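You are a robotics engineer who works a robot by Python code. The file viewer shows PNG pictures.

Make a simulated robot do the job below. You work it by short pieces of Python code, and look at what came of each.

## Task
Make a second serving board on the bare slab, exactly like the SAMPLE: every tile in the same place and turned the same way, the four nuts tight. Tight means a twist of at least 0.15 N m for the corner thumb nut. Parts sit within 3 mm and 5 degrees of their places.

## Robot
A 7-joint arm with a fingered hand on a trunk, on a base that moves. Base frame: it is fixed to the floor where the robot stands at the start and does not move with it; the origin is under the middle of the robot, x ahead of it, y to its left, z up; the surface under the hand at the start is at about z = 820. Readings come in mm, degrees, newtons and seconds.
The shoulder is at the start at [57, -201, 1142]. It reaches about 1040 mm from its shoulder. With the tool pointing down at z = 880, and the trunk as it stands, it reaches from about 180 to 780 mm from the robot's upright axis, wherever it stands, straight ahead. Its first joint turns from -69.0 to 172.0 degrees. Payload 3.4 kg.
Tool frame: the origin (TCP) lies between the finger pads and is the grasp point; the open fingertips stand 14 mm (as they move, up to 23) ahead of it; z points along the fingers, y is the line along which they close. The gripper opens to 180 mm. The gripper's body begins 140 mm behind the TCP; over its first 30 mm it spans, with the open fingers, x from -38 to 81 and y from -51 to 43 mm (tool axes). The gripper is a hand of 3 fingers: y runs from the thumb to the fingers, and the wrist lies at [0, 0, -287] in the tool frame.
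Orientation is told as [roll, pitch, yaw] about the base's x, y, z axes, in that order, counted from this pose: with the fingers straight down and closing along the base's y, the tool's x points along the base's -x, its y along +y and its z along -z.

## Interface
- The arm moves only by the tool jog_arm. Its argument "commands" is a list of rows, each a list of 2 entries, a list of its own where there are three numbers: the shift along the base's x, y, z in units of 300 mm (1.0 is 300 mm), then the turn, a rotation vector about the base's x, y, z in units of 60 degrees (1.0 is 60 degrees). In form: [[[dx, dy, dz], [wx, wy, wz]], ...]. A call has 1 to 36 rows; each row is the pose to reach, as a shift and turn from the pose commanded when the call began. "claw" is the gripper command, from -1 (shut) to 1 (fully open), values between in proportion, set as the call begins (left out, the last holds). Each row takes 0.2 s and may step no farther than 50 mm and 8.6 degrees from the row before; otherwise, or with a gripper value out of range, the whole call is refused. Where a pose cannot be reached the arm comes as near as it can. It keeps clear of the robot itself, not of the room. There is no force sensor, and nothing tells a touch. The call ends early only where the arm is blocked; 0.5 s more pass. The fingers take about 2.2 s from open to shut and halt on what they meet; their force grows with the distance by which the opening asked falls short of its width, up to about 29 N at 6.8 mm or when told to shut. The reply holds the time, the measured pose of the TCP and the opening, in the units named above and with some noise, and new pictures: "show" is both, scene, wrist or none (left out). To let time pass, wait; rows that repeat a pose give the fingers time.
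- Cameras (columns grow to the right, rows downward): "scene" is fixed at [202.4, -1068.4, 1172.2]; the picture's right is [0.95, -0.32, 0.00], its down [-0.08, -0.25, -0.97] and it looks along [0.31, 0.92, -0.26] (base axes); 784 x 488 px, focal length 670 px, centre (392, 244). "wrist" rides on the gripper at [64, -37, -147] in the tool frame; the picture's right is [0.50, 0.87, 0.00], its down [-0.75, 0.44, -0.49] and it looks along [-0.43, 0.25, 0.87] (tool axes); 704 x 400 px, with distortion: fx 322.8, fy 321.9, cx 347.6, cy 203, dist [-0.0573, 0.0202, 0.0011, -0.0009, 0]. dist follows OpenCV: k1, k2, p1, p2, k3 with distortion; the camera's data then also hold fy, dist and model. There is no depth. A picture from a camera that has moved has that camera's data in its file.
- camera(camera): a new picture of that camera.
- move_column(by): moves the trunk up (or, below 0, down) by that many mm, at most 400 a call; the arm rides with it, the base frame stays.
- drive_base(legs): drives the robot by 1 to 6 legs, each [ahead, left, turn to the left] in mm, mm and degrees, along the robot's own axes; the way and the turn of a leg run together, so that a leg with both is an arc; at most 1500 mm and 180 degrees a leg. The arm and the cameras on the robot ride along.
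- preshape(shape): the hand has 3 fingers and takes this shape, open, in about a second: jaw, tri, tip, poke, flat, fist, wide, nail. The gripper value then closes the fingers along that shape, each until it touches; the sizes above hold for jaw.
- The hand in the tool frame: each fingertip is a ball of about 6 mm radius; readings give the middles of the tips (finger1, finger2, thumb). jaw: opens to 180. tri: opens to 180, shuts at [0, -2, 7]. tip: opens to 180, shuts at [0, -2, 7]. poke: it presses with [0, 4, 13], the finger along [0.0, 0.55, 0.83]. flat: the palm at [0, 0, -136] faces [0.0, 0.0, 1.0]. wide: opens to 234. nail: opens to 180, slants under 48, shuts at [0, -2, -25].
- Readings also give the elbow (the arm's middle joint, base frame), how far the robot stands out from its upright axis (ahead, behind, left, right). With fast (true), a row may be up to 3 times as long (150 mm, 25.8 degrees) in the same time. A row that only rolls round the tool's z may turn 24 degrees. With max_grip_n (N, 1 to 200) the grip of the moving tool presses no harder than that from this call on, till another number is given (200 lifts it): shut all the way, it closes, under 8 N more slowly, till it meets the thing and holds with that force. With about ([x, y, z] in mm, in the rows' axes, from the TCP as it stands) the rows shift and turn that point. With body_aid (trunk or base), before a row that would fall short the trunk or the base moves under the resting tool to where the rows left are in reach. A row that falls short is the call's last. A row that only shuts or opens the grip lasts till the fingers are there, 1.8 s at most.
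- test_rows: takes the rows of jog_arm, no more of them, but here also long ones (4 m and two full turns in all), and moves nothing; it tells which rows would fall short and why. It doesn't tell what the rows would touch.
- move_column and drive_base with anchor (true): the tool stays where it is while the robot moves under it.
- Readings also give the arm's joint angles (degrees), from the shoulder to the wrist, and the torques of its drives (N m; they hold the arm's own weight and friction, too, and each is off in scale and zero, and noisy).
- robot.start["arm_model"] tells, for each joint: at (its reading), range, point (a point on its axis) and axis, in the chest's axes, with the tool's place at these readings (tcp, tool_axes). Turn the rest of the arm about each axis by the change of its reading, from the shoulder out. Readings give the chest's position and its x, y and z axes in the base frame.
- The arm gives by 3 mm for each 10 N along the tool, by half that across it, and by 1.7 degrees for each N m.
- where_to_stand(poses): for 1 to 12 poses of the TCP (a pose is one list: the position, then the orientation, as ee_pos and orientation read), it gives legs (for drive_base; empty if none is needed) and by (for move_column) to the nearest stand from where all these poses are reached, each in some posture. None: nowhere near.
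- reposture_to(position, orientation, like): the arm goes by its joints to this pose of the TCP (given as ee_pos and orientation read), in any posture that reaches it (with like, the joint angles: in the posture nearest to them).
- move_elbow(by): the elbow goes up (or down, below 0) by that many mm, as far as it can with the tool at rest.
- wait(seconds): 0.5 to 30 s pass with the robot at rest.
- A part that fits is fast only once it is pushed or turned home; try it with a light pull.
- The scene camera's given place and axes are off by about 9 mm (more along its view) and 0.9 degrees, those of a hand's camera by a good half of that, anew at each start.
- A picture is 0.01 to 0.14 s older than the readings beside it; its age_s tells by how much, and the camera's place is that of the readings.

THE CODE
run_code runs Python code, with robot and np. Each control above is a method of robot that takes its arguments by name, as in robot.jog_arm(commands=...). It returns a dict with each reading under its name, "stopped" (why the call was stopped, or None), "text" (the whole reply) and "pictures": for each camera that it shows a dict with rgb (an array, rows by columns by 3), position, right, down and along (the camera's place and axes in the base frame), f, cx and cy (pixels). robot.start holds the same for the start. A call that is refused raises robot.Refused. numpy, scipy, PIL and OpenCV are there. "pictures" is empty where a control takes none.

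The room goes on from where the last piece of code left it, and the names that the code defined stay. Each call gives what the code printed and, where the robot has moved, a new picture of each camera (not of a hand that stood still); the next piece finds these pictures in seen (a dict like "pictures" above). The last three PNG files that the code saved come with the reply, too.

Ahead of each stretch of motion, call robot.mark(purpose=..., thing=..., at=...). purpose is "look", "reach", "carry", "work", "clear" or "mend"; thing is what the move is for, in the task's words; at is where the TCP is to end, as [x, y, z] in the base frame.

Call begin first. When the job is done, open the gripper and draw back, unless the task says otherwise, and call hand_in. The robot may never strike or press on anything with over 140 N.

Request:
begin()

```text
The code runs in /workdir/runs/start0.
t: 0.0
ee_pos: [523.3, 17.5, 1142.7]
orientation: [0.1, 0.0, 0.0]
width: 179.9
shape: jaw
fingertips: [[82.1, 48.2, 6.4], [-82.6, 48.2, 7.5], [-0.1, -96.5, 6.9]]
joint angles: [115.3, 17.8, -66.8, 96.7, 112.6, -115.2, -2.5]
joint torques: [21.73, 1.7, 5.67, -1.55, -0.56, 0.17, 0.01]
elbow: [408.1, -291.0, 1271.1]
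trunk travel left (down, up): [-250.0, 292.0]
robot x, y, heading: [-0.4, 0.1, -0.2]
stands out: [616.0, 255.0, 238.0, 369.0]
chest position: [41.4, -2.2, 1143.5]
chest axes: [[0.9918, 0.0003, -0.1274], [0.0, 1.0, 0.0025], [0.1274, -0.0025, 0.9918]]
at 0 s; pictures: scene, wrist
```

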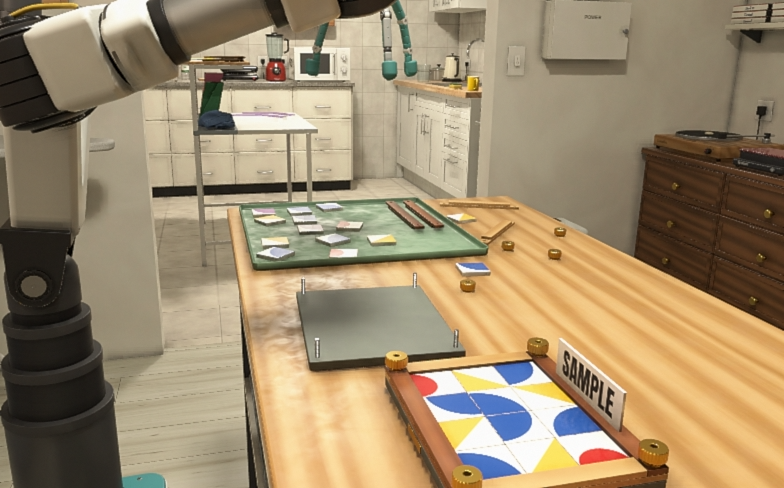

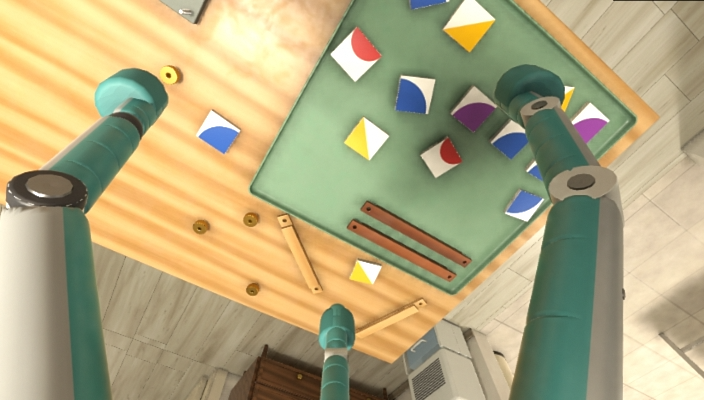

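```python
import numpy as np, cv2
from PIL import Image
s=robot.start
print(s.keys())
for k,v in s.items():
    if k!='pictures': print(k, v)
for n,p in s['pictures'].items():
    print(n,{k:v for k,v in p.items() if k!='rgb'})
def crop(p,x0,y0,x1,y1,sc,name):
    im=p['rgb'] if isinstance(p,dict) else p
    im=im[y0:y1,x0:x1]
    im=cv2.resize(im,None,fx=sc,fy=sc,interpolation=cv2.INTER_CUBIC)
    Image.fromarray(im).save(name)
crop(s['pictures']['scene'],360,320,700,488,4,'a.png')
crop(s['pictures']['scene'],220,180,580,380,4,'b.png')
crop(s['pictures']['wrist'],0,0,704,400,2,'c.png')
```

```text
dict_keys(['stopped', 'text', 't', 'ee_pos', 'orientation', 'width', 'shape', 'fingertips', 'joint angles', 'joint torques', 'elbow', 'trunk travel left (down, up)', 'robot x, y, heading', 'stands out', 'chest position', 'chest axes', 'pictures', 'arm_model'])
stopped None
text t: 0.0
ee_pos: [523.3, 17.5, 1142.7]
orientation: [0.1, 0.0, 0.0]
width: 179.9
shape: jaw
fingertips: [[82.1, 48.2, 6.4], [-82.6, 48.2, 7.5], [-0.1, -96.5, 6.9]]
joint angles: [115.3, 17.8, -66.8, 96.7, 112.6, -115.2, -2.5]
joint torques: [21.73, 1.7, 5.67, -1.55, -0.56, 0.17, 0.01]
elbow: [408.1, -291.0, 1271.1]
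trunk travel left (down, up): [-250.0, 292.0]
robot x, y, heading: [-0.4, 0.1, -0.2]
stands out: [616.0, 255.0, 238.0, 369.0]
chest position: [41.4, -2.2, 1143.5]
chest axes: [[0.9918, 0.0003, -0.1274], [0.0, 1.0, 0.0025], [0.1274, -0.0025, 0.9918]]
t 0.0
ee_pos [523.3, 17.5, 1142.7]
orientation [0.1, 0.0, 0.0]
width 179.9
shape jaw
fingertips [[82.1, 48.2, 6.4], [-82.6, 48.2, 7.5], [-0.1, -96.5, 6.9]]
joint angles [115.3, 17.8, -66.8, 96.7, 112.6, -115.2, -2.5]
joint torques [21.73, 1.7, 5.67, -1.55, -0.56, 0.17, 0.01]
elbow [408.1, -291.0, 1271.1]
trunk travel left (down, up) [-250.0, 292.0]
robot x, y, heading [-0.4, 0.1, -0.2]
stands out [616.0, 255.0, 238.0, 369.0]
chest position [41.4, -2.2, 1143.5]
chest axes [[0.9918, 0.0003, -0.1274], [0.0, 1.0, 0.0025], [0.1274, -0.0025, 0.9918]]
arm_model {'at': [115.32, 17.83, -66.83, 96.71, 112.55, -115.16, -2.49], 'range': [[-66.0, 170.0], [-23.0, 147.0], [-147.0, 147.0], [2.0, 144.0], [-164.0, 164.0], [-115.0, 115.0], [-172.0, 172.0]], 'point': [[15.4, -123.2, 0.5], [15.4, -198.1, 0.7], [114.6, -233.3, 48.2], [348.6, -287.5, 174.2], [374.5, -191.0, 237.1], [436.3, 25.0, 347.9], [443.4, 24.8, 293.3]], 'axis': [[-0.0003, -1.0, 0.0025], [0.4312, -0.0024, -0.9023], [0.8588, -0.3055, 0.4112], [-0.5052, -0.3724, 0.7785], [-0.0163, 0.906, 0.4229], [0.9906, -0.0428, 0.1298], [0.1297, -0.0041, -0.9915]], 'slides': [False, False, False, False, False, False, False], 'tcp': [473.5, 23.9, 63.1], 'tool_axes': [[-0.9916, -0.0007, -0.1297], [-0.0002, 1.0, -0.0042], [0.1297, -0.0041, -0.9915]]}
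scene {'position': array([  202.4, -1068.4,  1172.2]), 'right': array([ 0.9483, -0.3173,  0.    ]), 'down': array([-0.0831, -0.2482, -0.9651]), 'along': array([ 0.3062,  0.9153, -0.2618]), 'f': 670.4, 'cx': 392.0, 'cy': 244.0, 'age_s': 0.08}
wrist {'position': array([ 460.8,  -19.9, 1291.6]), 'right': array([-0.5008,  0.8656,  0.0019]), 'down': array([0.7541, 0.4352, 0.492 ]), 'along': array([ 0.4249,  0.2479, -0.8706]), 'f': 322.8, 'cx': 347.6, 'cy': 203.0, 'fy': 321.9, 'dist': array([-0.0573,  0.0202,  0.0011, -0.0009,  0.    ]), 'model': 'radial', 'age_s': 0.065}
at 0 s; pictures: a.png, b.png, c.png
```

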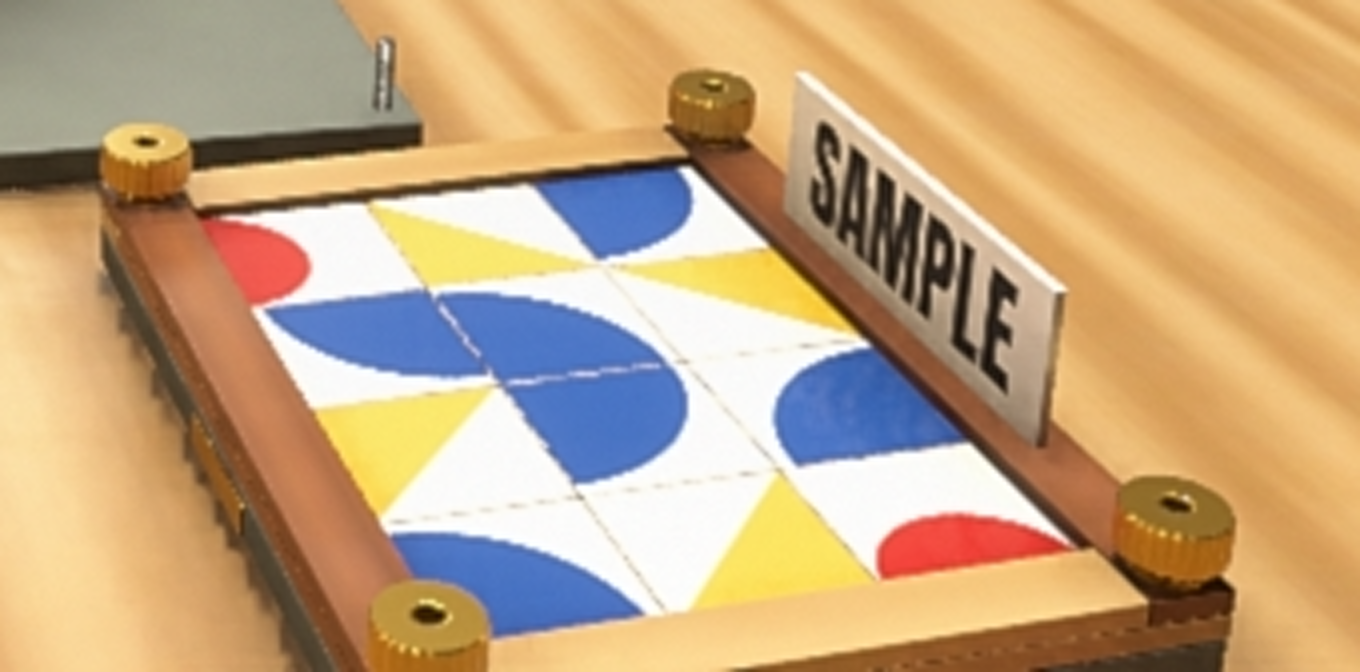

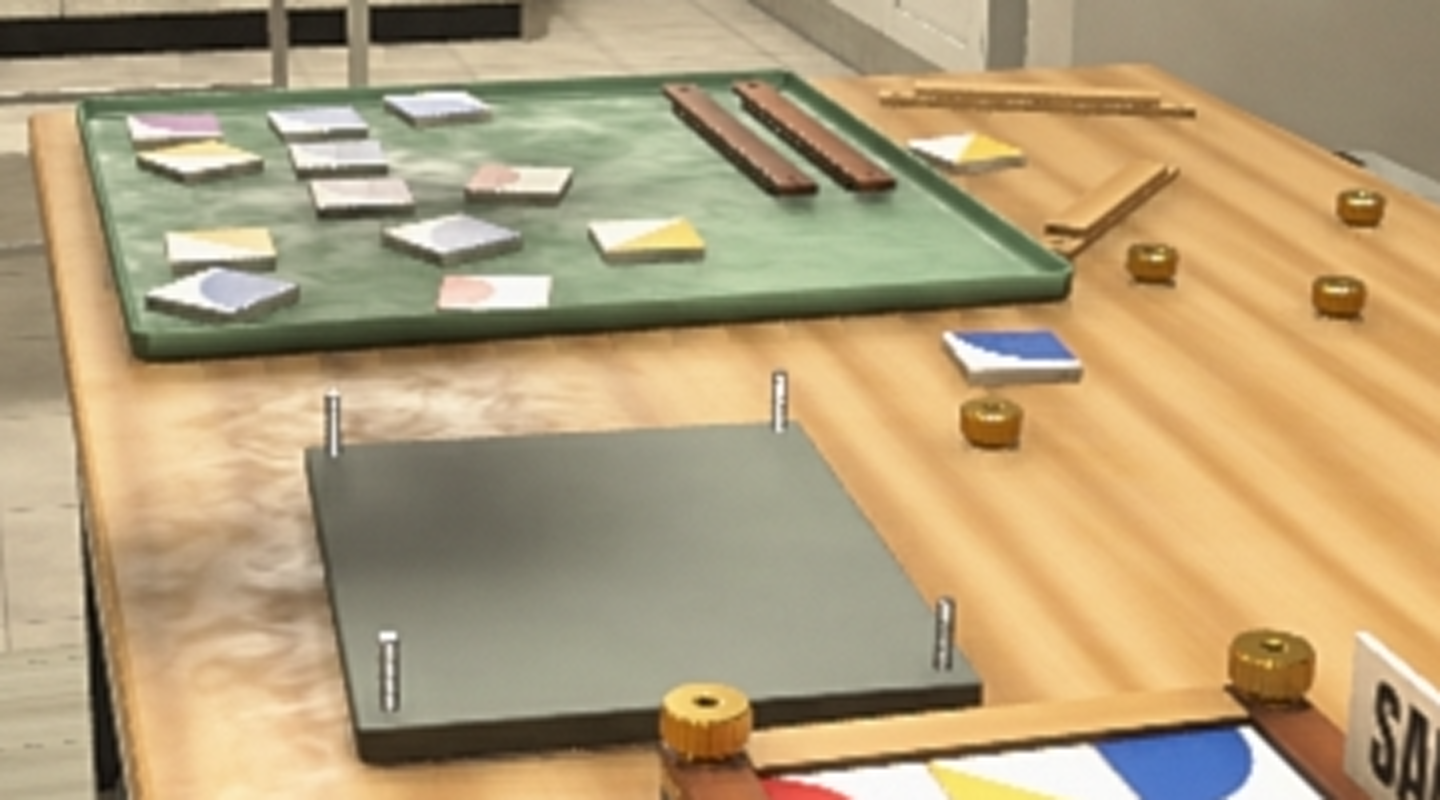

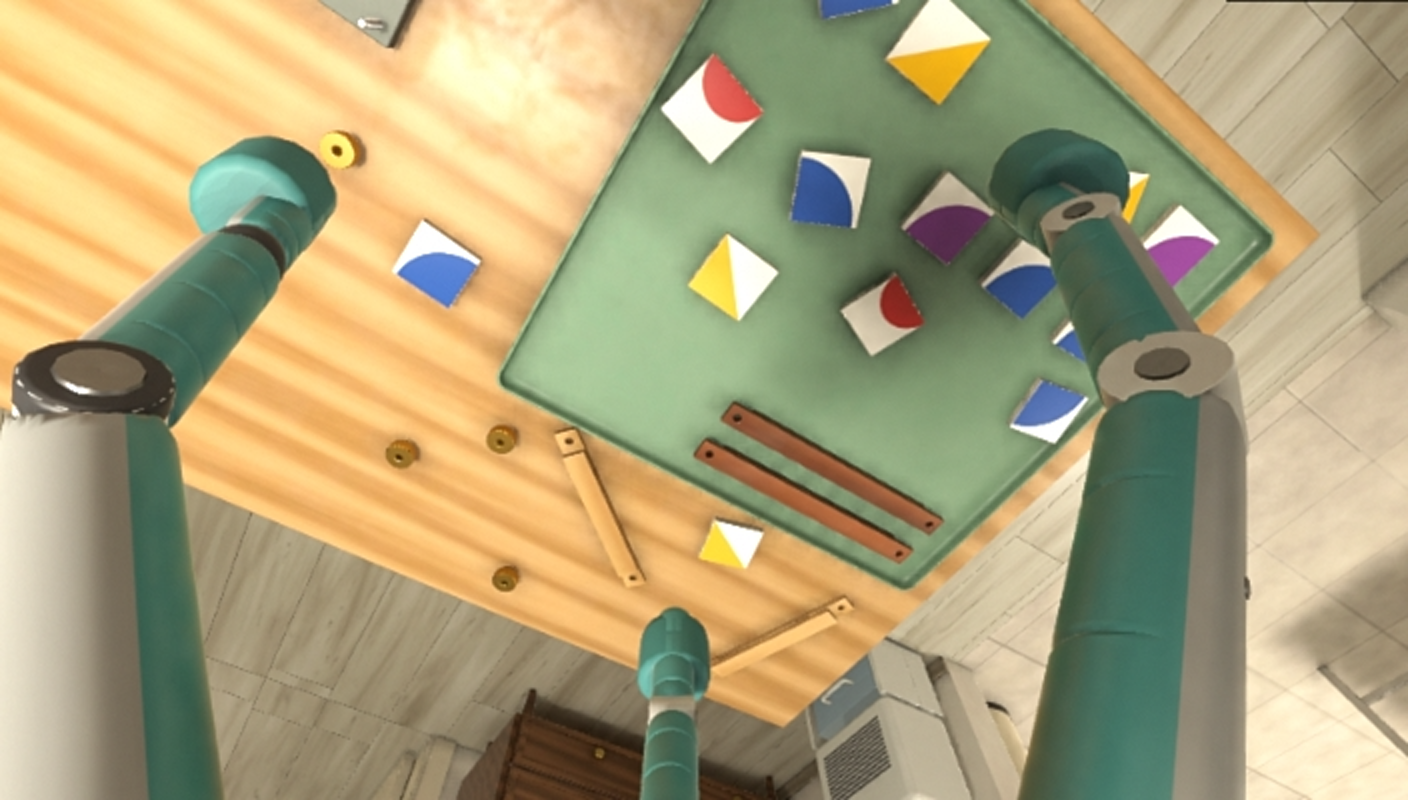

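```python
def camK(p):
    return np.array([[p['f'],0,p['cx']],[0,p.get('fy',p['f']),p['cy']],[0,0,1.]]), np.array(p.get('dist',np.zeros(5)),float)
def camR(p):
    R=np.array([p['right'],p['down'],p['along']],float)
    U,_,Vt=np.linalg.svd(R); return U@Vt
def proj(p,X):
    X=np.asarray(X,float); sh=X.shape[:-1]
    Xc=(X.reshape(-1,3)-p['position'])@camR(p).T
    K,d=camK(p)
    z=np.where(Xc[:,2]>1e-3,Xc[:,2],1e-3)
    x=Xc[:,0]/z;y=Xc[:,1]/z;r2=x*x+y*y
    k=1+d[0]*r2+d[1]*r2*r2+d[4]*r2**3
    xd=x*k+2*d[2]*x*y+d[3]*(r2+2*x*x); yd=y*k+d[2]*(r2+2*y*y)+2*d[3]*x*y
    return np.stack([K[0,0]*xd+K[0,2],K[1,1]*yd+K[1,2]],-1).reshape(sh+(2,))
def ray(p,uv):
    K,d=camK(p)
    uv=np.asarray(uv,float).reshape(-1,1,2)
    n=cv2.undistortPointsIter(uv,K,d,None,None,(cv2.TERM_CRITERIA_COUNT|cv2.TERM_CRITERIA_EPS,50,1e-9)).reshape(-1,2)
    r=np.c_[n,np.ones(len(n))]@camR(p)
    return r/np.linalg.norm(r,axis=1,keepdims=True)
def hit(p,uv,z):
    r=ray(p,uv); t=(z-p['position'][2])/r[:,2]
    out=p['position']+r*t[:,None]
    return out[0] if np.ndim(uv)==1 else out
def tri(obs):
    A=np.zeros((3,3));b=np.zeros(3)
    for p,uv in obs:
        r=ray(p,uv)[0];M=np.eye(3)-np.outer(r,r);A+=M;b+=M@p['position']
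    X=np.linalg.solve(A,b)
    return X,[np.round(proj(p,X)-uv,1) for p,uv in obs]
def ortho(p,x0,x1,y0,y1,z,sc=2,grid=50,name=None):
    # image: up = +x, left = +y
    xs=x1-(np.arange(int((x1-x0)*sc))+.5)/sc; ys=y1-(np.arange(int((y1-y0)*sc))+.5)/sc
    Y,X=np.meshgrid(ys,xs)
    uv=proj(p,np.stack([X,Y,np.full_like(X,z)],-1)).astype(np.float32)
    im=cv2.remap(p['rgb'],uv[...,0],uv[...,1],cv2.INTER_CUBIC)
    if grid:
        im=im.copy()
        ov=im.copy()
        for x in np.arange(np.ceil(x0/grid)*grid,x1,grid):
            r=int(round((x1-x)*sc-.5));cv2.line(ov,(0,r),(im.shape[1],r),(0,255,255),1)
        for y in np.arange(np.ceil(y0/grid)*grid,y1,grid):
            c=int(round((y1-y)*sc-.5));cv2.line(ov,(c,0),(c,im.shape[0]),(0,255,255),1)
        im=cv2.addWeighted(im,.65,ov,.35,0)
        for x in np.arange(np.ceil(x0/grid)*grid,x1,grid):
            r=int((x1-x)*sc);cv2.putText(im,str(int(x)),(2,r-2),0,.45,(255,0,255),1)
        for y in np.arange(np.ceil(y0/grid)*grid,y1,grid):
            c=int((y1-y)*sc);cv2.putText(im,str(int(y)),(c+2,12),0,.45,(255,0,255),1)
    if name: Image.fromarray(im).save(name)
    return im
S0=s['pictures']['scene'];W0=s['pictures']['wrist']
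_=ortho(S0,250,950,-650,450,826,1.3,50,'a.png')
_=ortho(W0,250,950,-650,450,826,1.3,50,'b.png')
for nm,a,b in [('nut1',(467.8,283),(170,75)),('nut2',(508.2,243),(250.5,220)),('nut3',(554.8,251.3),(200.5,227.5)),('nut4',(560,229.5),(252,290)),('stud',(415,273),(181,11.5))]:
    print(nm,tri([(S0,a),(W0,b)]))
```

```text
nut1 (array([ 621.27152744, -189.65179708,  850.45232455]), [array([ 2.3, -1. ]), array([ 2. , -2.1])])
nut2 (array([779.20455714, -14.86334622, 853.82481775]), [array([ 0.3, -0.2]), array([ 0.3, -0.3])])
nut3 (array([836.10375817, -81.43081291, 851.20390788]), [array([ 0.5, -0.4]), array([ 0.5, -0.5])])
nut4 (array([924.19286107,  44.33035877, 853.45287797]), [array([-0.,  0.]), array([-0.,  0.])])
stud (array([ 537.28261728, -188.45755075,  874.27085147]), [array([ 3.1, -0.9]), array([ 2.7, -3.2])])
at 0 s; pictures: a.png, b.png
```

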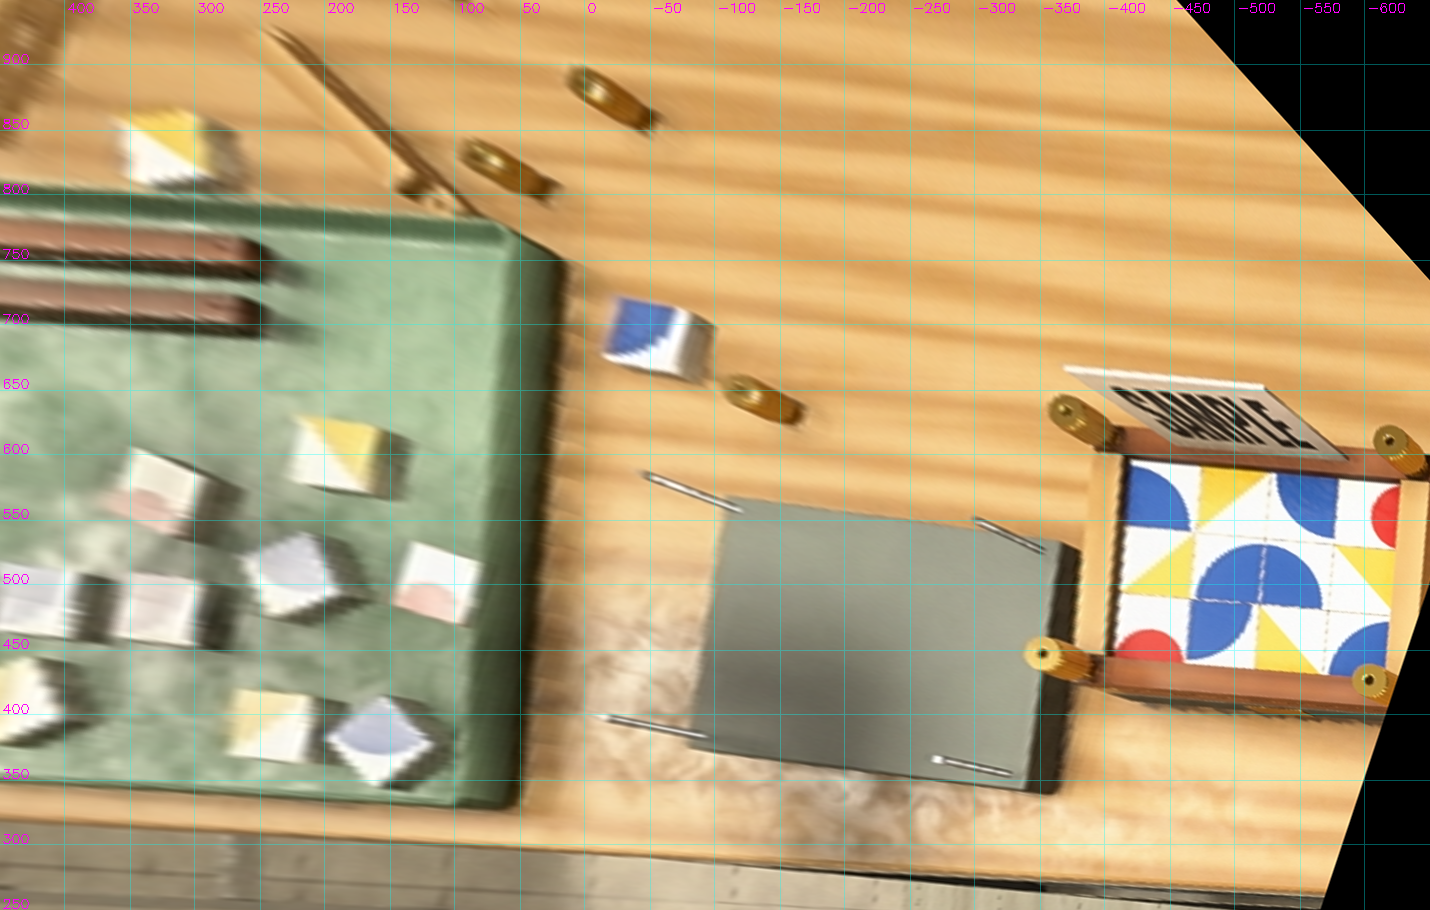

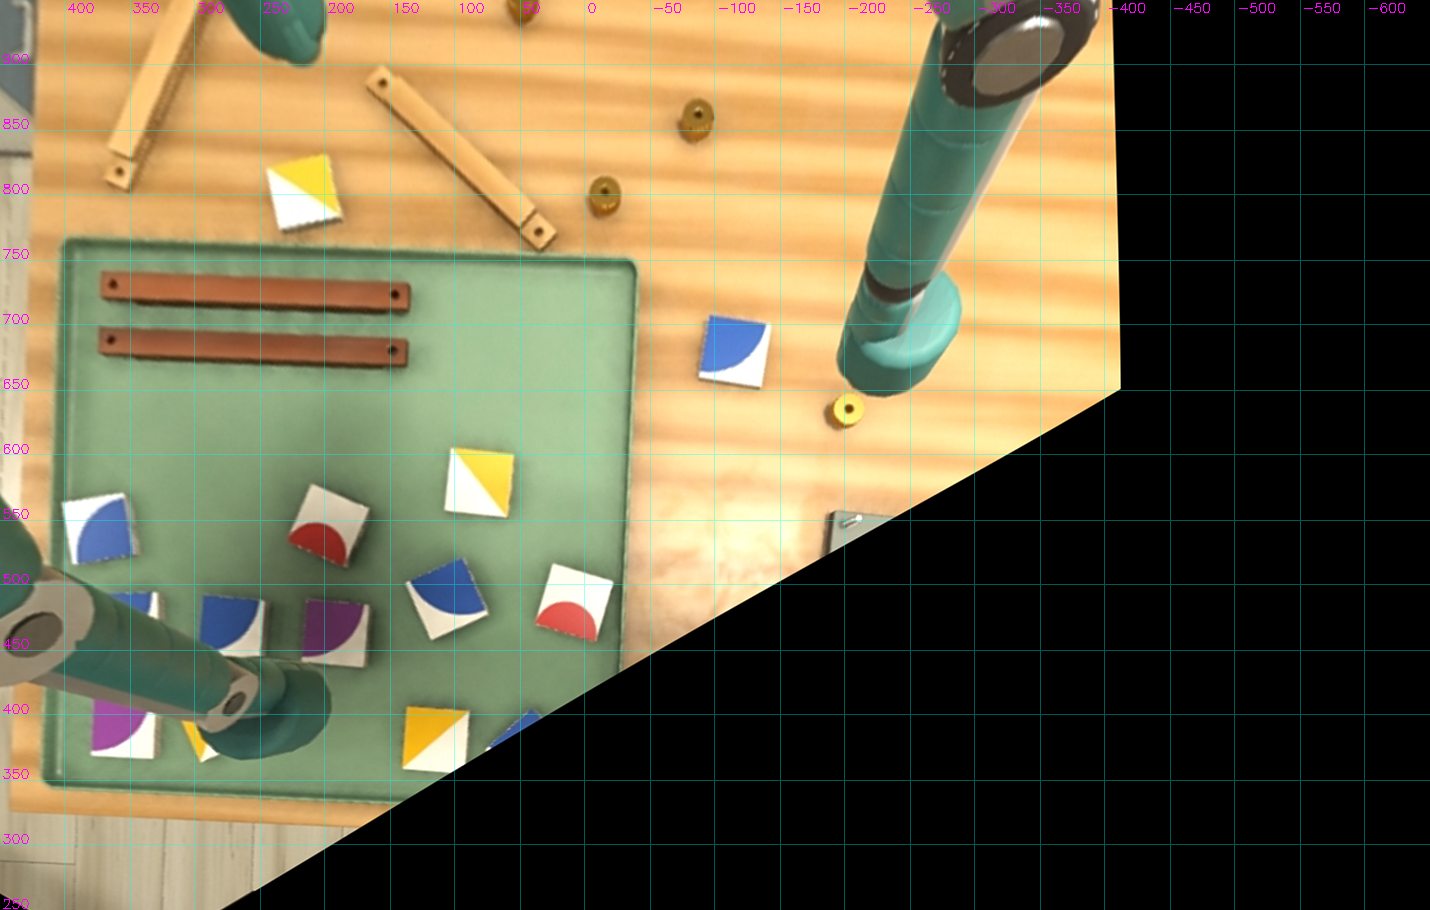

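```python
from scipy.spatial.transform import Rotation as Rot
R0=np.diag([-1.,1,-1])
def Rtool(o): return Rot.from_euler('xyz',o,degrees=True).as_matrix()@R0
def oriof(R): return Rot.from_matrix(R@R0).as_euler('xyz',degrees=True)
R=Rtool(s['orientation'])
tips=np.array(s['fingertips'])@R.T+s['ee_pos']
print(tips, proj(S0,tips), proj(W0,tips))
im=S0['rgb'][0:100,280:440];im=cv2.resize(im,None,fx=8,fy=8,interpolation=cv2.INTER_CUBIC)
for u in proj(S0,tips): cv2.circle(im,(int((u[0]-280+.5)*8),int((u[1]+.5)*8)),5,(255,0,0),-1)
Image.fromarray(im).save('a.png')
im=cv2.resize(W0['rgb'],None,fx=2,fy=2,interpolation=cv2.INTER_CUBIC)
for u in proj(W0,tips): cv2.circle(im,(int((u[0]+.5)*2),int((u[1]+.5)*2)),5,(255,0,0),-1)
Image.fromarray(im).save('b.png')
for pose in [[450,-300,850,0,0,0],[450,-300,850,0,0,90],[450,-300,850,0,0,-90],[450,-300,850,0,0,180],[380,370,850,0,0,0],[530,370,850,0,0,0],[790,210,850,0,0,0],[880,320,850,0,0,0],[930,44,850,0,0,0],[700,250,850,0,0,90]]:
    r=robot.where_to_stand(poses=[pose]);print(pose,r['text'])
print(r)
```

```text
[[ 441.2          65.71109669 1136.38413457]
 [ 605.9          65.71301655 1135.28413625]
 [ 523.4         -78.98781026 1135.63158632]] [[312.19993095  84.37358797]
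 [405.05668409  84.0613955 ]
 [385.70618216  87.23272352]] [[525.50672359  88.7468144 ]
 [349.22620305 305.09695058]
 [170.48169167  85.41575214]]
[450, -300, 850, 0, 0, 0] legs: []
by: 0.0
[450, -300, 850, 0, 0, 90] legs: []
by: 0.0
[450, -300, 850, 0, 0, -90] legs: []
by: 0.0
[450, -300, 850, 0, 0, 180] legs: []
by: 0.0
[380, 370, 850, 0, 0, 0] legs: [[0.0, 75.0, 0.0]]
by: 0.0
[530, 370, 850, 0, 0, 0] legs: [[0.0, 225.0, 0.0]]
by: 0.0
[790, 210, 850, 0, 0, 0] legs: [[0.0, 150.0, 0.0], [0.0, 0.0, 60.0]]
by: 0.0
[880, 320, 850, 0, 0, 0] legs: [[300.0, 750.0, 0.0]]
by: 0.0
[930, 44, 850, 0, 0, 0] legs: [[600.0, 750.0, 0.0]]
by: 0.0
[700, 250, 850, 0, 0, 90] legs: [[0.0, 150.0, 0.0], [0.0, 0.0, 15.0]]
by: -200.0
{'stopped': None, 'text': 'legs: [[0.0, 150.0, 0.0], [0.0, 0.0, 15.0]]\nby: -200.0', 'legs': [[0.0, 150.0, 0.0], [0.0, 0.0, 15.0]], 'by': -200.0, 'pictures': {}}
at 0 s; pictures: scene, wrist, a.png, b.png
```

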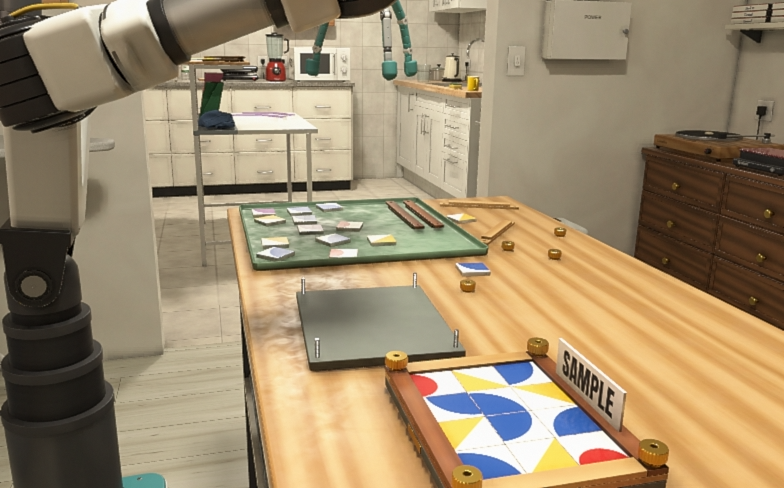

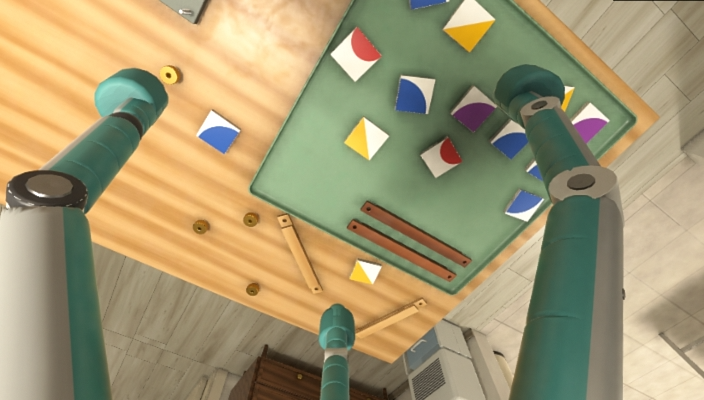

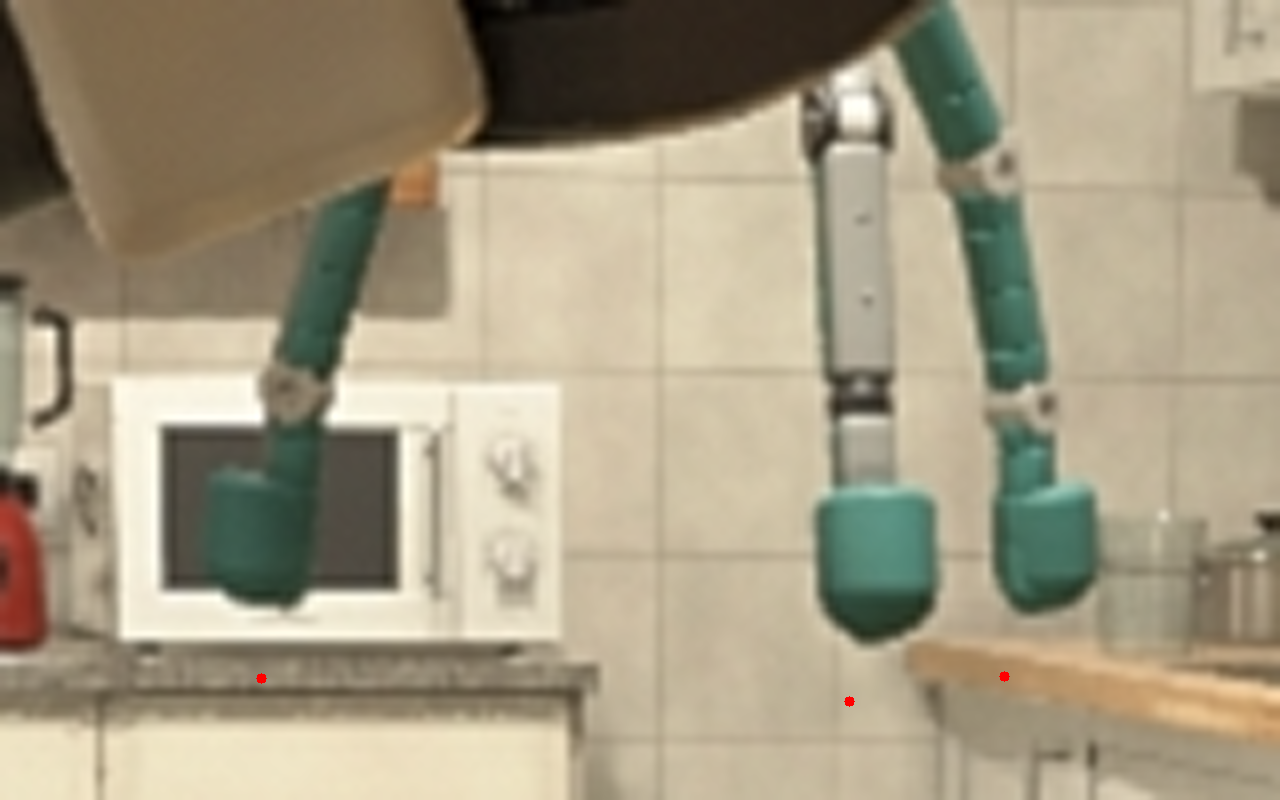

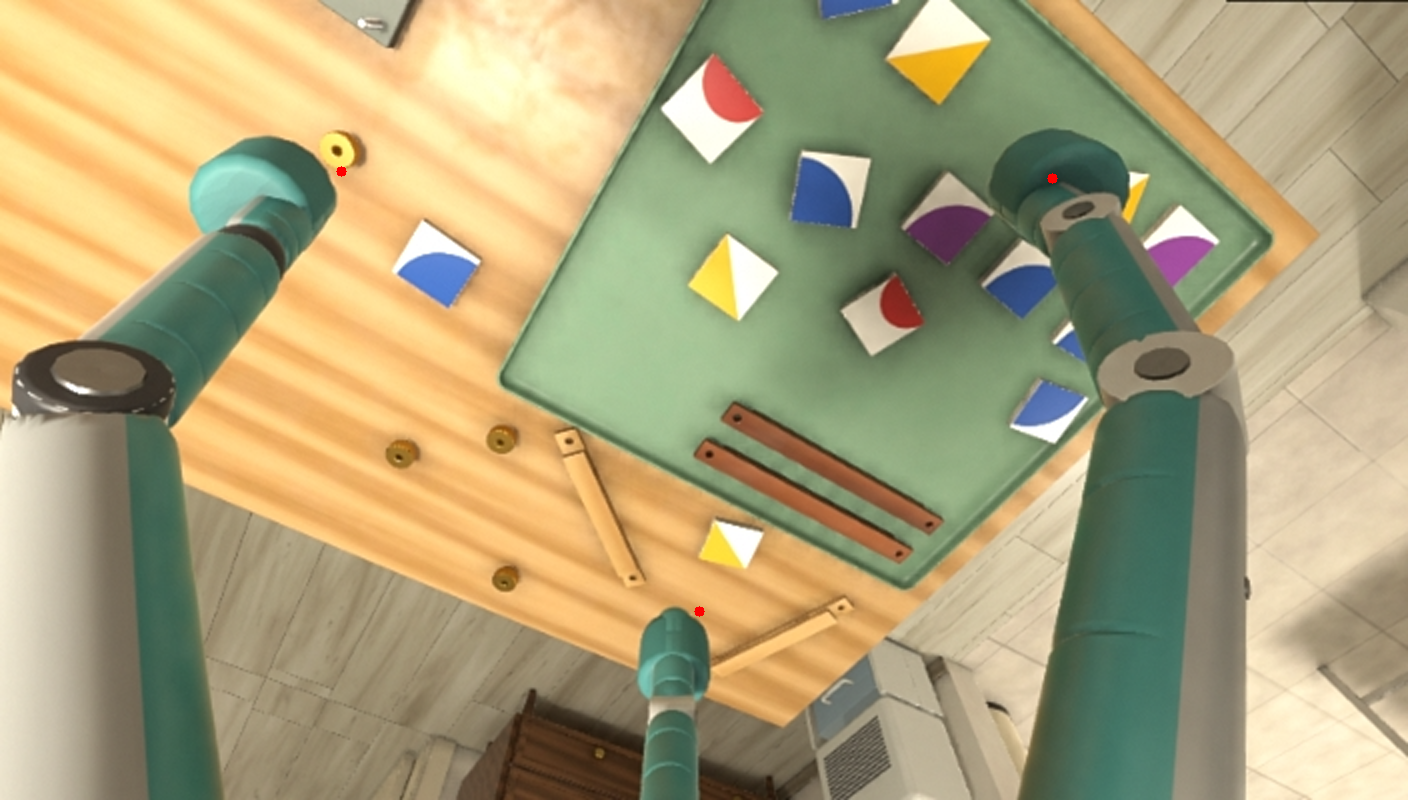

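```python
slabposes=[[370,-190,840,0,0,0],[540,-200,840,0,0,90],[520,-420,840,0,0,-90],[345,-400,840,0,0,180]]
near=[[380,370,835,0,0,0],[540,370,835,0,0,0],[470,350,835,0,0,90],[380,50,835,0,0,0]]
def wts(p):
    r=robot.where_to_stand(poses=p);return r['text'].replace('\n',' ')
print('slab+near',wts(slabposes+near))
print('+dark',wts(slabposes+near+[[725,255,835,0,0,90]]))
print('+yellow',wts(slabposes+near+[[800,215,835,0,0,0]]))
print('+light1',wts(slabposes+near+[[828,95,835,0,0,0]]))
print('+nut3',wts(slabposes+[[850,-85,835,0,0,0]]))
print('light2',wts([[890,325,835,0,0,0]]))
print('far all',wts([[890,325,835,0,0,0],[945,48,835,0,0,0],[850,-85,835,0,0,0],[828,95,835,0,0,0],[800,215,835,0,0,0]]))
for x in (750,800,825,850,875,900,925,950):
    print(x,wts([[x,-200,835,0,0,0]]),'|',wts([[x,45,835,0,0,0]]))
cur=np.array(s['ee_pos'])
for tgt in ([945,-200,835],[850,-200,835],[800,-200,835],[750,-200,835]):
    r=robot.test_rows(commands=[[list((np.array(tgt)-cur)/300),[0,0,0]]]);print(tgt,r['text'])
```

```text
slab+near legs: [[0.0, 150.0, 0.0]] by: -100.0
+dark legs: [[0.0, 150.0, 0.0], [0.0, 0.0, 15.0]] by: -200.0
+yellow legs: [[0.0, 150.0, 0.0], [0.0, 0.0, 15.0]] by: -200.0
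+light1 legs: [[0.0, 75.0, 0.0], [0.0, 0.0, 15.0]] by: -200.0
+nut3 legs: [[0.0, 0.0, 15.0]] by: -200.0
light2 legs: [[300.0, 750.0, 0.0]] by: 0.0
far all legs: [[675.0, 750.0, 0.0]] by: 0.0
750 legs: [[0.0, 0.0, 15.0]] by: -100.0 | legs: [[0.0, 0.0, 15.0]] by: -200.0
800 legs: [[0.0, 0.0, 15.0]] by: -200.0 | legs: [[0.0, 150.0, 0.0], [0.0, 0.0, 15.0]] by: -200.0
825 legs: [[0.0, 0.0, 15.0]] by: -200.0 | legs: [[0.0, 150.0, 0.0], [0.0, 0.0, 60.0]] by: -100.0
850 legs: [[0.0, 0.0, 15.0]] by: -200.0 | legs: [[0.0, 150.0, 0.0], [0.0, 0.0, 60.0]] by: -100.0
875 legs: [[0.0, 0.0, 15.0]] by: -200.0 | legs: [[525.0, 750.0, 0.0]] by: 0.0
900 legs: [[1200.0, 375.0, 0.0], [0.0, 0.0, 15.0]] by: 0.0 | legs: [[525.0, 750.0, 0.0]] by: 0.0
925 legs: [[1200.0, 375.0, 0.0], [0.0, 0.0, 15.0]] by: 0.0 | legs: [[600.0, 750.0, 0.0]] by: 0.0
950 legs: [[1200.0, 375.0, 0.0], [0.0, 0.0, 15.0]] by: 0.0 | legs: [[600.0, 750.0, 0.0]] by: 0.0
[945, -200, 835] would fall short: row 1 (row 1: the arm is stretched; short by 189.0 mm and 0.0 degrees; no clear posture reaches the last pose from here; it does with the base 200.0 mm ahead and 0.0 to the left; with body_aid the robot looks for a place from which the rows are in reach)
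fingertips at the last pose, as now bent (base frame): [[861.0, -150.0, 830.0], [1027.0, -150.0, 830.0], [944.0, -294.0, 830.0]]
[850, -200, 835] would fall short: row 1 (row 1: the arm is stretched; short by 58.0 mm and 0.0 degrees; the last pose is in reach with the trunk moved by -100.0 mm; with body_aid the robot looks for a place from which the rows are in reach)
fingertips at the last pose, as now bent (base frame): [[766.0, -150.0, 830.0], [932.0, -150.0, 830.0], [849.0, -294.0, 830.0]]
[800, -200, 835] every row is in reach
fingertips at the last pose, as now bent (base frame): [[716.0, -150.0, 830.0], [882.0, -150.0, 830.0], [799.0, -294.0, 830.0]]
[750, -200, 835] every row is in reach
fingertips at the last pose, as now bent (base frame): [[666.0, -150.0, 830.0], [832.0, -150.0, 830.0], [749.0, -294.0, 830.0]]
at 0 s; pictures: scene, wrist
```

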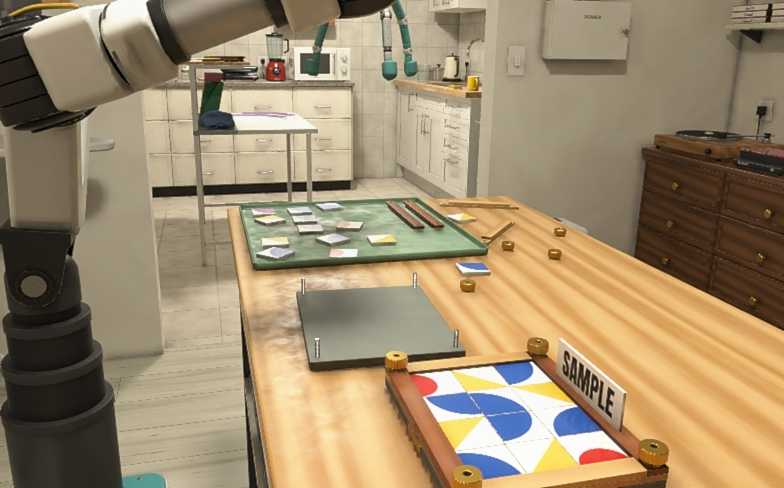

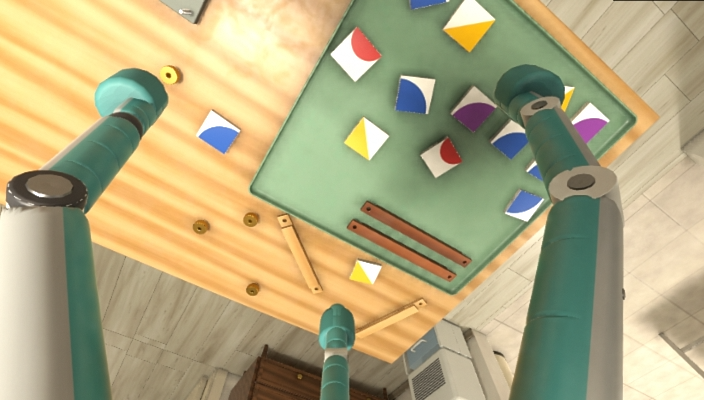

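```python
r=robot.camera(camera='wrist');print(r['text'],r.keys())
ps=[robot.camera(camera='wrist')['pictures']['wrist'] for i in range(10)]
P=np.array([p['position'] for p in ps]);print(P.mean(0),P.std(0))
A=np.array([p['along'] for p in ps]);print(A.mean(0),np.degrees(A.std(0)))
I=np.array([p['rgb'] for p in ps]).astype(float);print(I.std(0).mean())
print(robot.camera(camera='scene')['text'])
```

```text
taken dict_keys(['stopped', 'text', 'taken', 'pictures'])
[ 460.8  -19.9 1291.6] [5.68434189e-14 3.55271368e-15 2.27373675e-13]
[ 0.4249  0.2479 -0.8706] [3.18055468e-15 0.00000000e+00 1.27222187e-14]
5.97927243714691
taken
at 0 s; pictures: none, as the robot has not moved
```

```python
import pickle
ST={'p':np.array(s['ee_pos'],float),'R':Rtool([0,0,0]),'last':s}
VIEWS={}
def avgpic(cam,n=8):
    ps=[robot.camera(camera=cam)['pictures'][cam] for i in range(n)]
    p=dict(ps[-1]);p['rgb']=np.clip(np.mean([q['rgb'] for q in ps],0)+.5,0,255).astype(np.uint8);return p
def snap(name,n=8,scene=True):
    w=avgpic('wrist',n);L=ST['last']
    w['ee']=np.array(L['ee_pos']);w['ori']=np.array(L['orientation']);w['tips']=np.array(L['fingertips']);w['cmd']=(ST['p'].copy(),ST['R'].copy());w['q']=L['joint angles']
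    if scene: w['scene']=avgpic('scene',max(3,n//2))
    VIEWS[name]=w;return w
def RY(yaw,roll=0,pitch=0): return Rtool([roll,pitch,yaw])
def yawof(R=None): return oriof(ST['R'] if R is None else R)[2]
def mkrows(poses):
    rows=[];prev=np.zeros(3)
    for p,R in poses:
        rv=Rot.from_matrix(R@ST['R'].T).as_rotvec();a=np.linalg.norm(rv)
        if a>1e-6:
            c=[rv,rv*(a-2*np.pi)/a,rv*(a+2*np.pi)/a];rv=min(c,key=lambda v:np.linalg.norm(v-prev))
        prev=rv
        rows.append([[float(x) for x in (np.asarray(p)-ST['p'])/300],[float(x) for x in np.degrees(rv)/60]])
    return rows
def show(r):
    print('t',r['t'],'ee',r['ee_pos'],'ori',r['orientation'],'err',np.round(np.array(r['ee_pos'])-ST['p'],1),'w',r['width'],'stop',r['stopped'])
    print('   tips',r['fingertips'],'q',r['joint angles'],'tau',r['joint torques'])
def jog(poses,width=None,quiet=False,**kw):
    if width is not None: kw['claw']=float(np.clip(width/90-1,-1,1))
    r=robot.jog_arm(commands=mkrows(poses),**kw)
    ST['last']=r
    if r['stopped']:
        print('STOPPED',r['text']);ST['p']=np.array(r['ee_pos'],float);ST['R']=Rtool(r['orientation'])
    else:
        ST['p']=np.array(poses[-1][0],float);ST['R']=poses[-1][1]
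    if not quiet: show(r)
    return r
def path(wps,step=45,astep=8.0,round_mm=25,ease=True,start=None):
    # wps: list of (pos, yaw in deg (unwrapped, absolute)) -> smooth rows
    p0,y0=(ST['p'],ST.get('yaw',0.)) if start is None else start
    pts=[np.r_[p0,y0]]+[np.r_[np.asarray(p,float),y] for p,y in wps]
    D=[pts[0]]
    def cost(a,b): return max(np.linalg.norm(b[:3]-a[:3])/step,abs(b[3]-a[3])/astep)
    for i in range(1,len(pts)):
        a,b=pts[i-1],pts[i]
        if i<len(pts)-1 and round_mm>0:
            c=pts[i+1];la=np.linalg.norm(b[:3]-a[:3])+1e-6;lc=np.linalg.norm(c[:3]-b[:3])+1e-6
            u=b+(a-b)*min(.45,round_mm/la);v=b+(c-b)*min(.45,round_mm/lc)
            for t in np.linspace(0,1,12): D.append((1-t)**2*u+2*t*(1-t)*b+t*t*v)
        else: D.append(b)
    D=np.array(D);S=np.r_[0,np.cumsum([cost(D[i],D[i+1]) for i in range(len(D)-1)])]
    n=max(1,int(np.ceil(S[-1]+(1.0 if ease and S[-1]>1 else 0))))
    w=np.ones(n)
    if ease and n>2: w[0]=w[-1]=.5
    ss=np.cumsum(w)/w.sum()*S[-1]
    Q=np.array([np.interp(ss,S,D[:,k]) for k in range(4)]).T
    return Q
def go(wps,width=None,hold=0,test=False,quiet=False,step=45,astep=8.0,round_mm=25,ease=True,**kw):
    Q=path(wps,step,astep,round_mm,ease);Q=np.vstack([Q]+[Q[-1:]]*hold)
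    if test:
        idx=np.unique(np.linspace(0,len(Q)-1,min(36,len(Q))).round().astype(int))
        r=robot.test_rows(commands=mkrows([(q[:3],RY(q[3])) for q in Q[idx]]));print(len(Q),r['text'].split('\n')[0]);return r
    for i in range(0,len(Q),36):
        r=jog([(q[:3],RY(q[3])) for q in Q[i:i+36]],width if i==0 else None,quiet=quiet or i+36<len(Q),**kw)
        if r['stopped']:
            ST['yaw']+=((r['orientation'][2]-ST['yaw']+180)%360-180);return r
        ST['yaw']=Q[i:i+36][-1][3]
    return r
ST['yaw']=0.
snap('start')
go([([440,-240,1030],-15),([430,-520,960],-40)],test=True)
robot.mark(purpose='look',thing='bare slab and SAMPLE',at=[430,-520,960])
r=go([([450,-260,1010],-15)])
v=snap('slab0');Image.fromarray(cv2.resize(v['rgb'],None,fx=2,fy=2,interpolation=cv2.INTER_CUBIC)).save('a.png')
```

```text
14 every row is in reach
t 3.2 ee [447.4, -256.3, 1013.3] ori [-0.3, 0.1, -14.8] err [-2.6  3.7  3.3] w 179.9 stop None
   tips [[82.1, 48.2, 6.4], [-82.6, 48.2, 7.5], [-0.1, -96.5, 6.9]] q [118.4, 65.3, -84.4, 131.5, 113.5, -102.8, -6.1] tau [14.98, -3.32, 5.67, -1.65, -0.51, 0.09, 0.05]
at 3 s; pictures: scene, wrist, a.png
```

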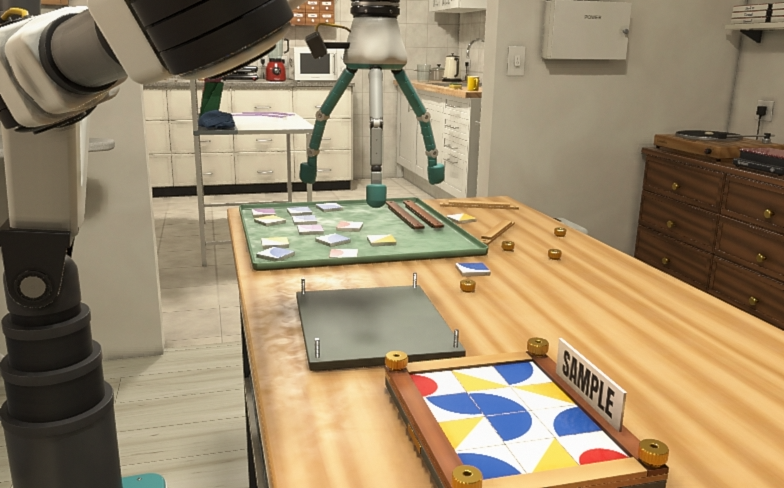

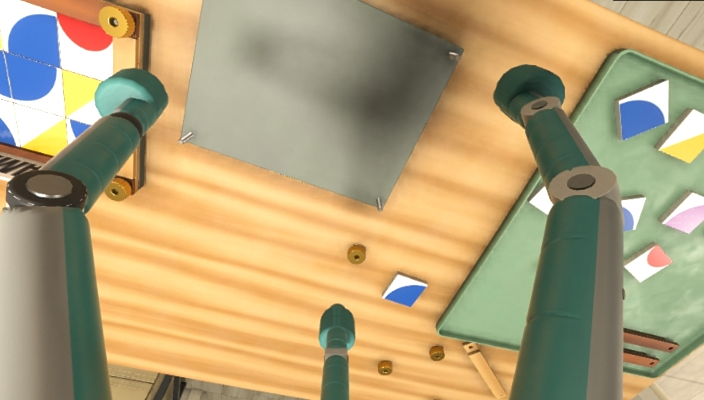

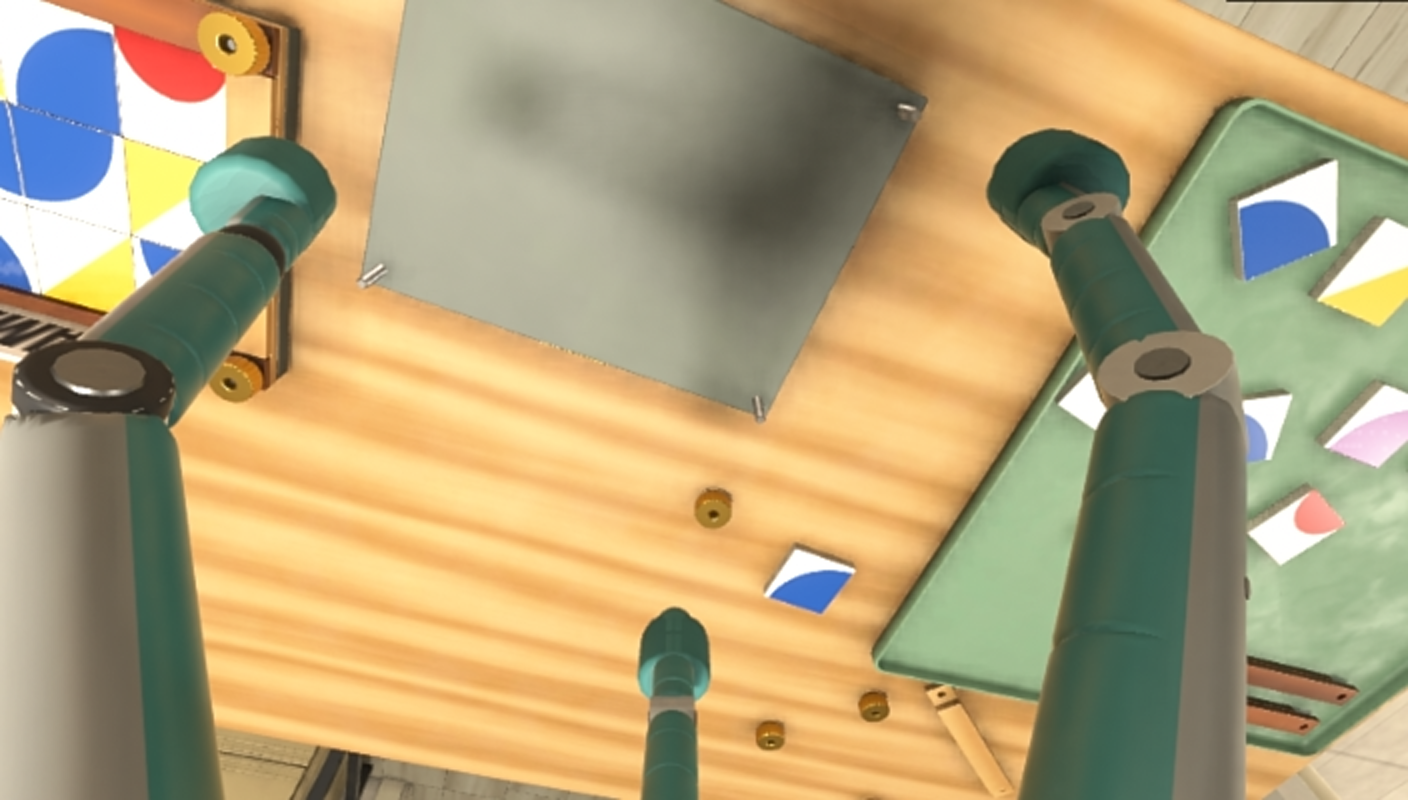

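```python
r=robot.wait(seconds=0.5);ST['last']=r;show(r)
v=snap('slab0',16)
crop(v,240,150,340,200,12,'a.png')
sc=avgpic('scene',16)
crop(sc,280,270,480,488,5,'b.png')
print(v['position'],v['along'])
```

```text
t 3.7 ee [446.9, -256.3, 1013.7] ori [-0.3, 0.1, -14.8] err [-3.1  3.7  3.7] w 179.9 stop None
   tips [[82.1, 48.2, 6.4], [-82.6, 48.2, 7.5], [-0.1, -96.5, 6.9]] q [118.5, 65.4, -84.4, 131.5, 113.5, -102.8, -6.0] tau [14.16, -2.43, 5.2, -2.32, -0.56, 0.17, 0.02]
[ 375.4 -276.9 1159. ] [ 0.473   0.1264 -0.8719]
at 4 s; pictures: scene, wrist, a.png, b.png
```

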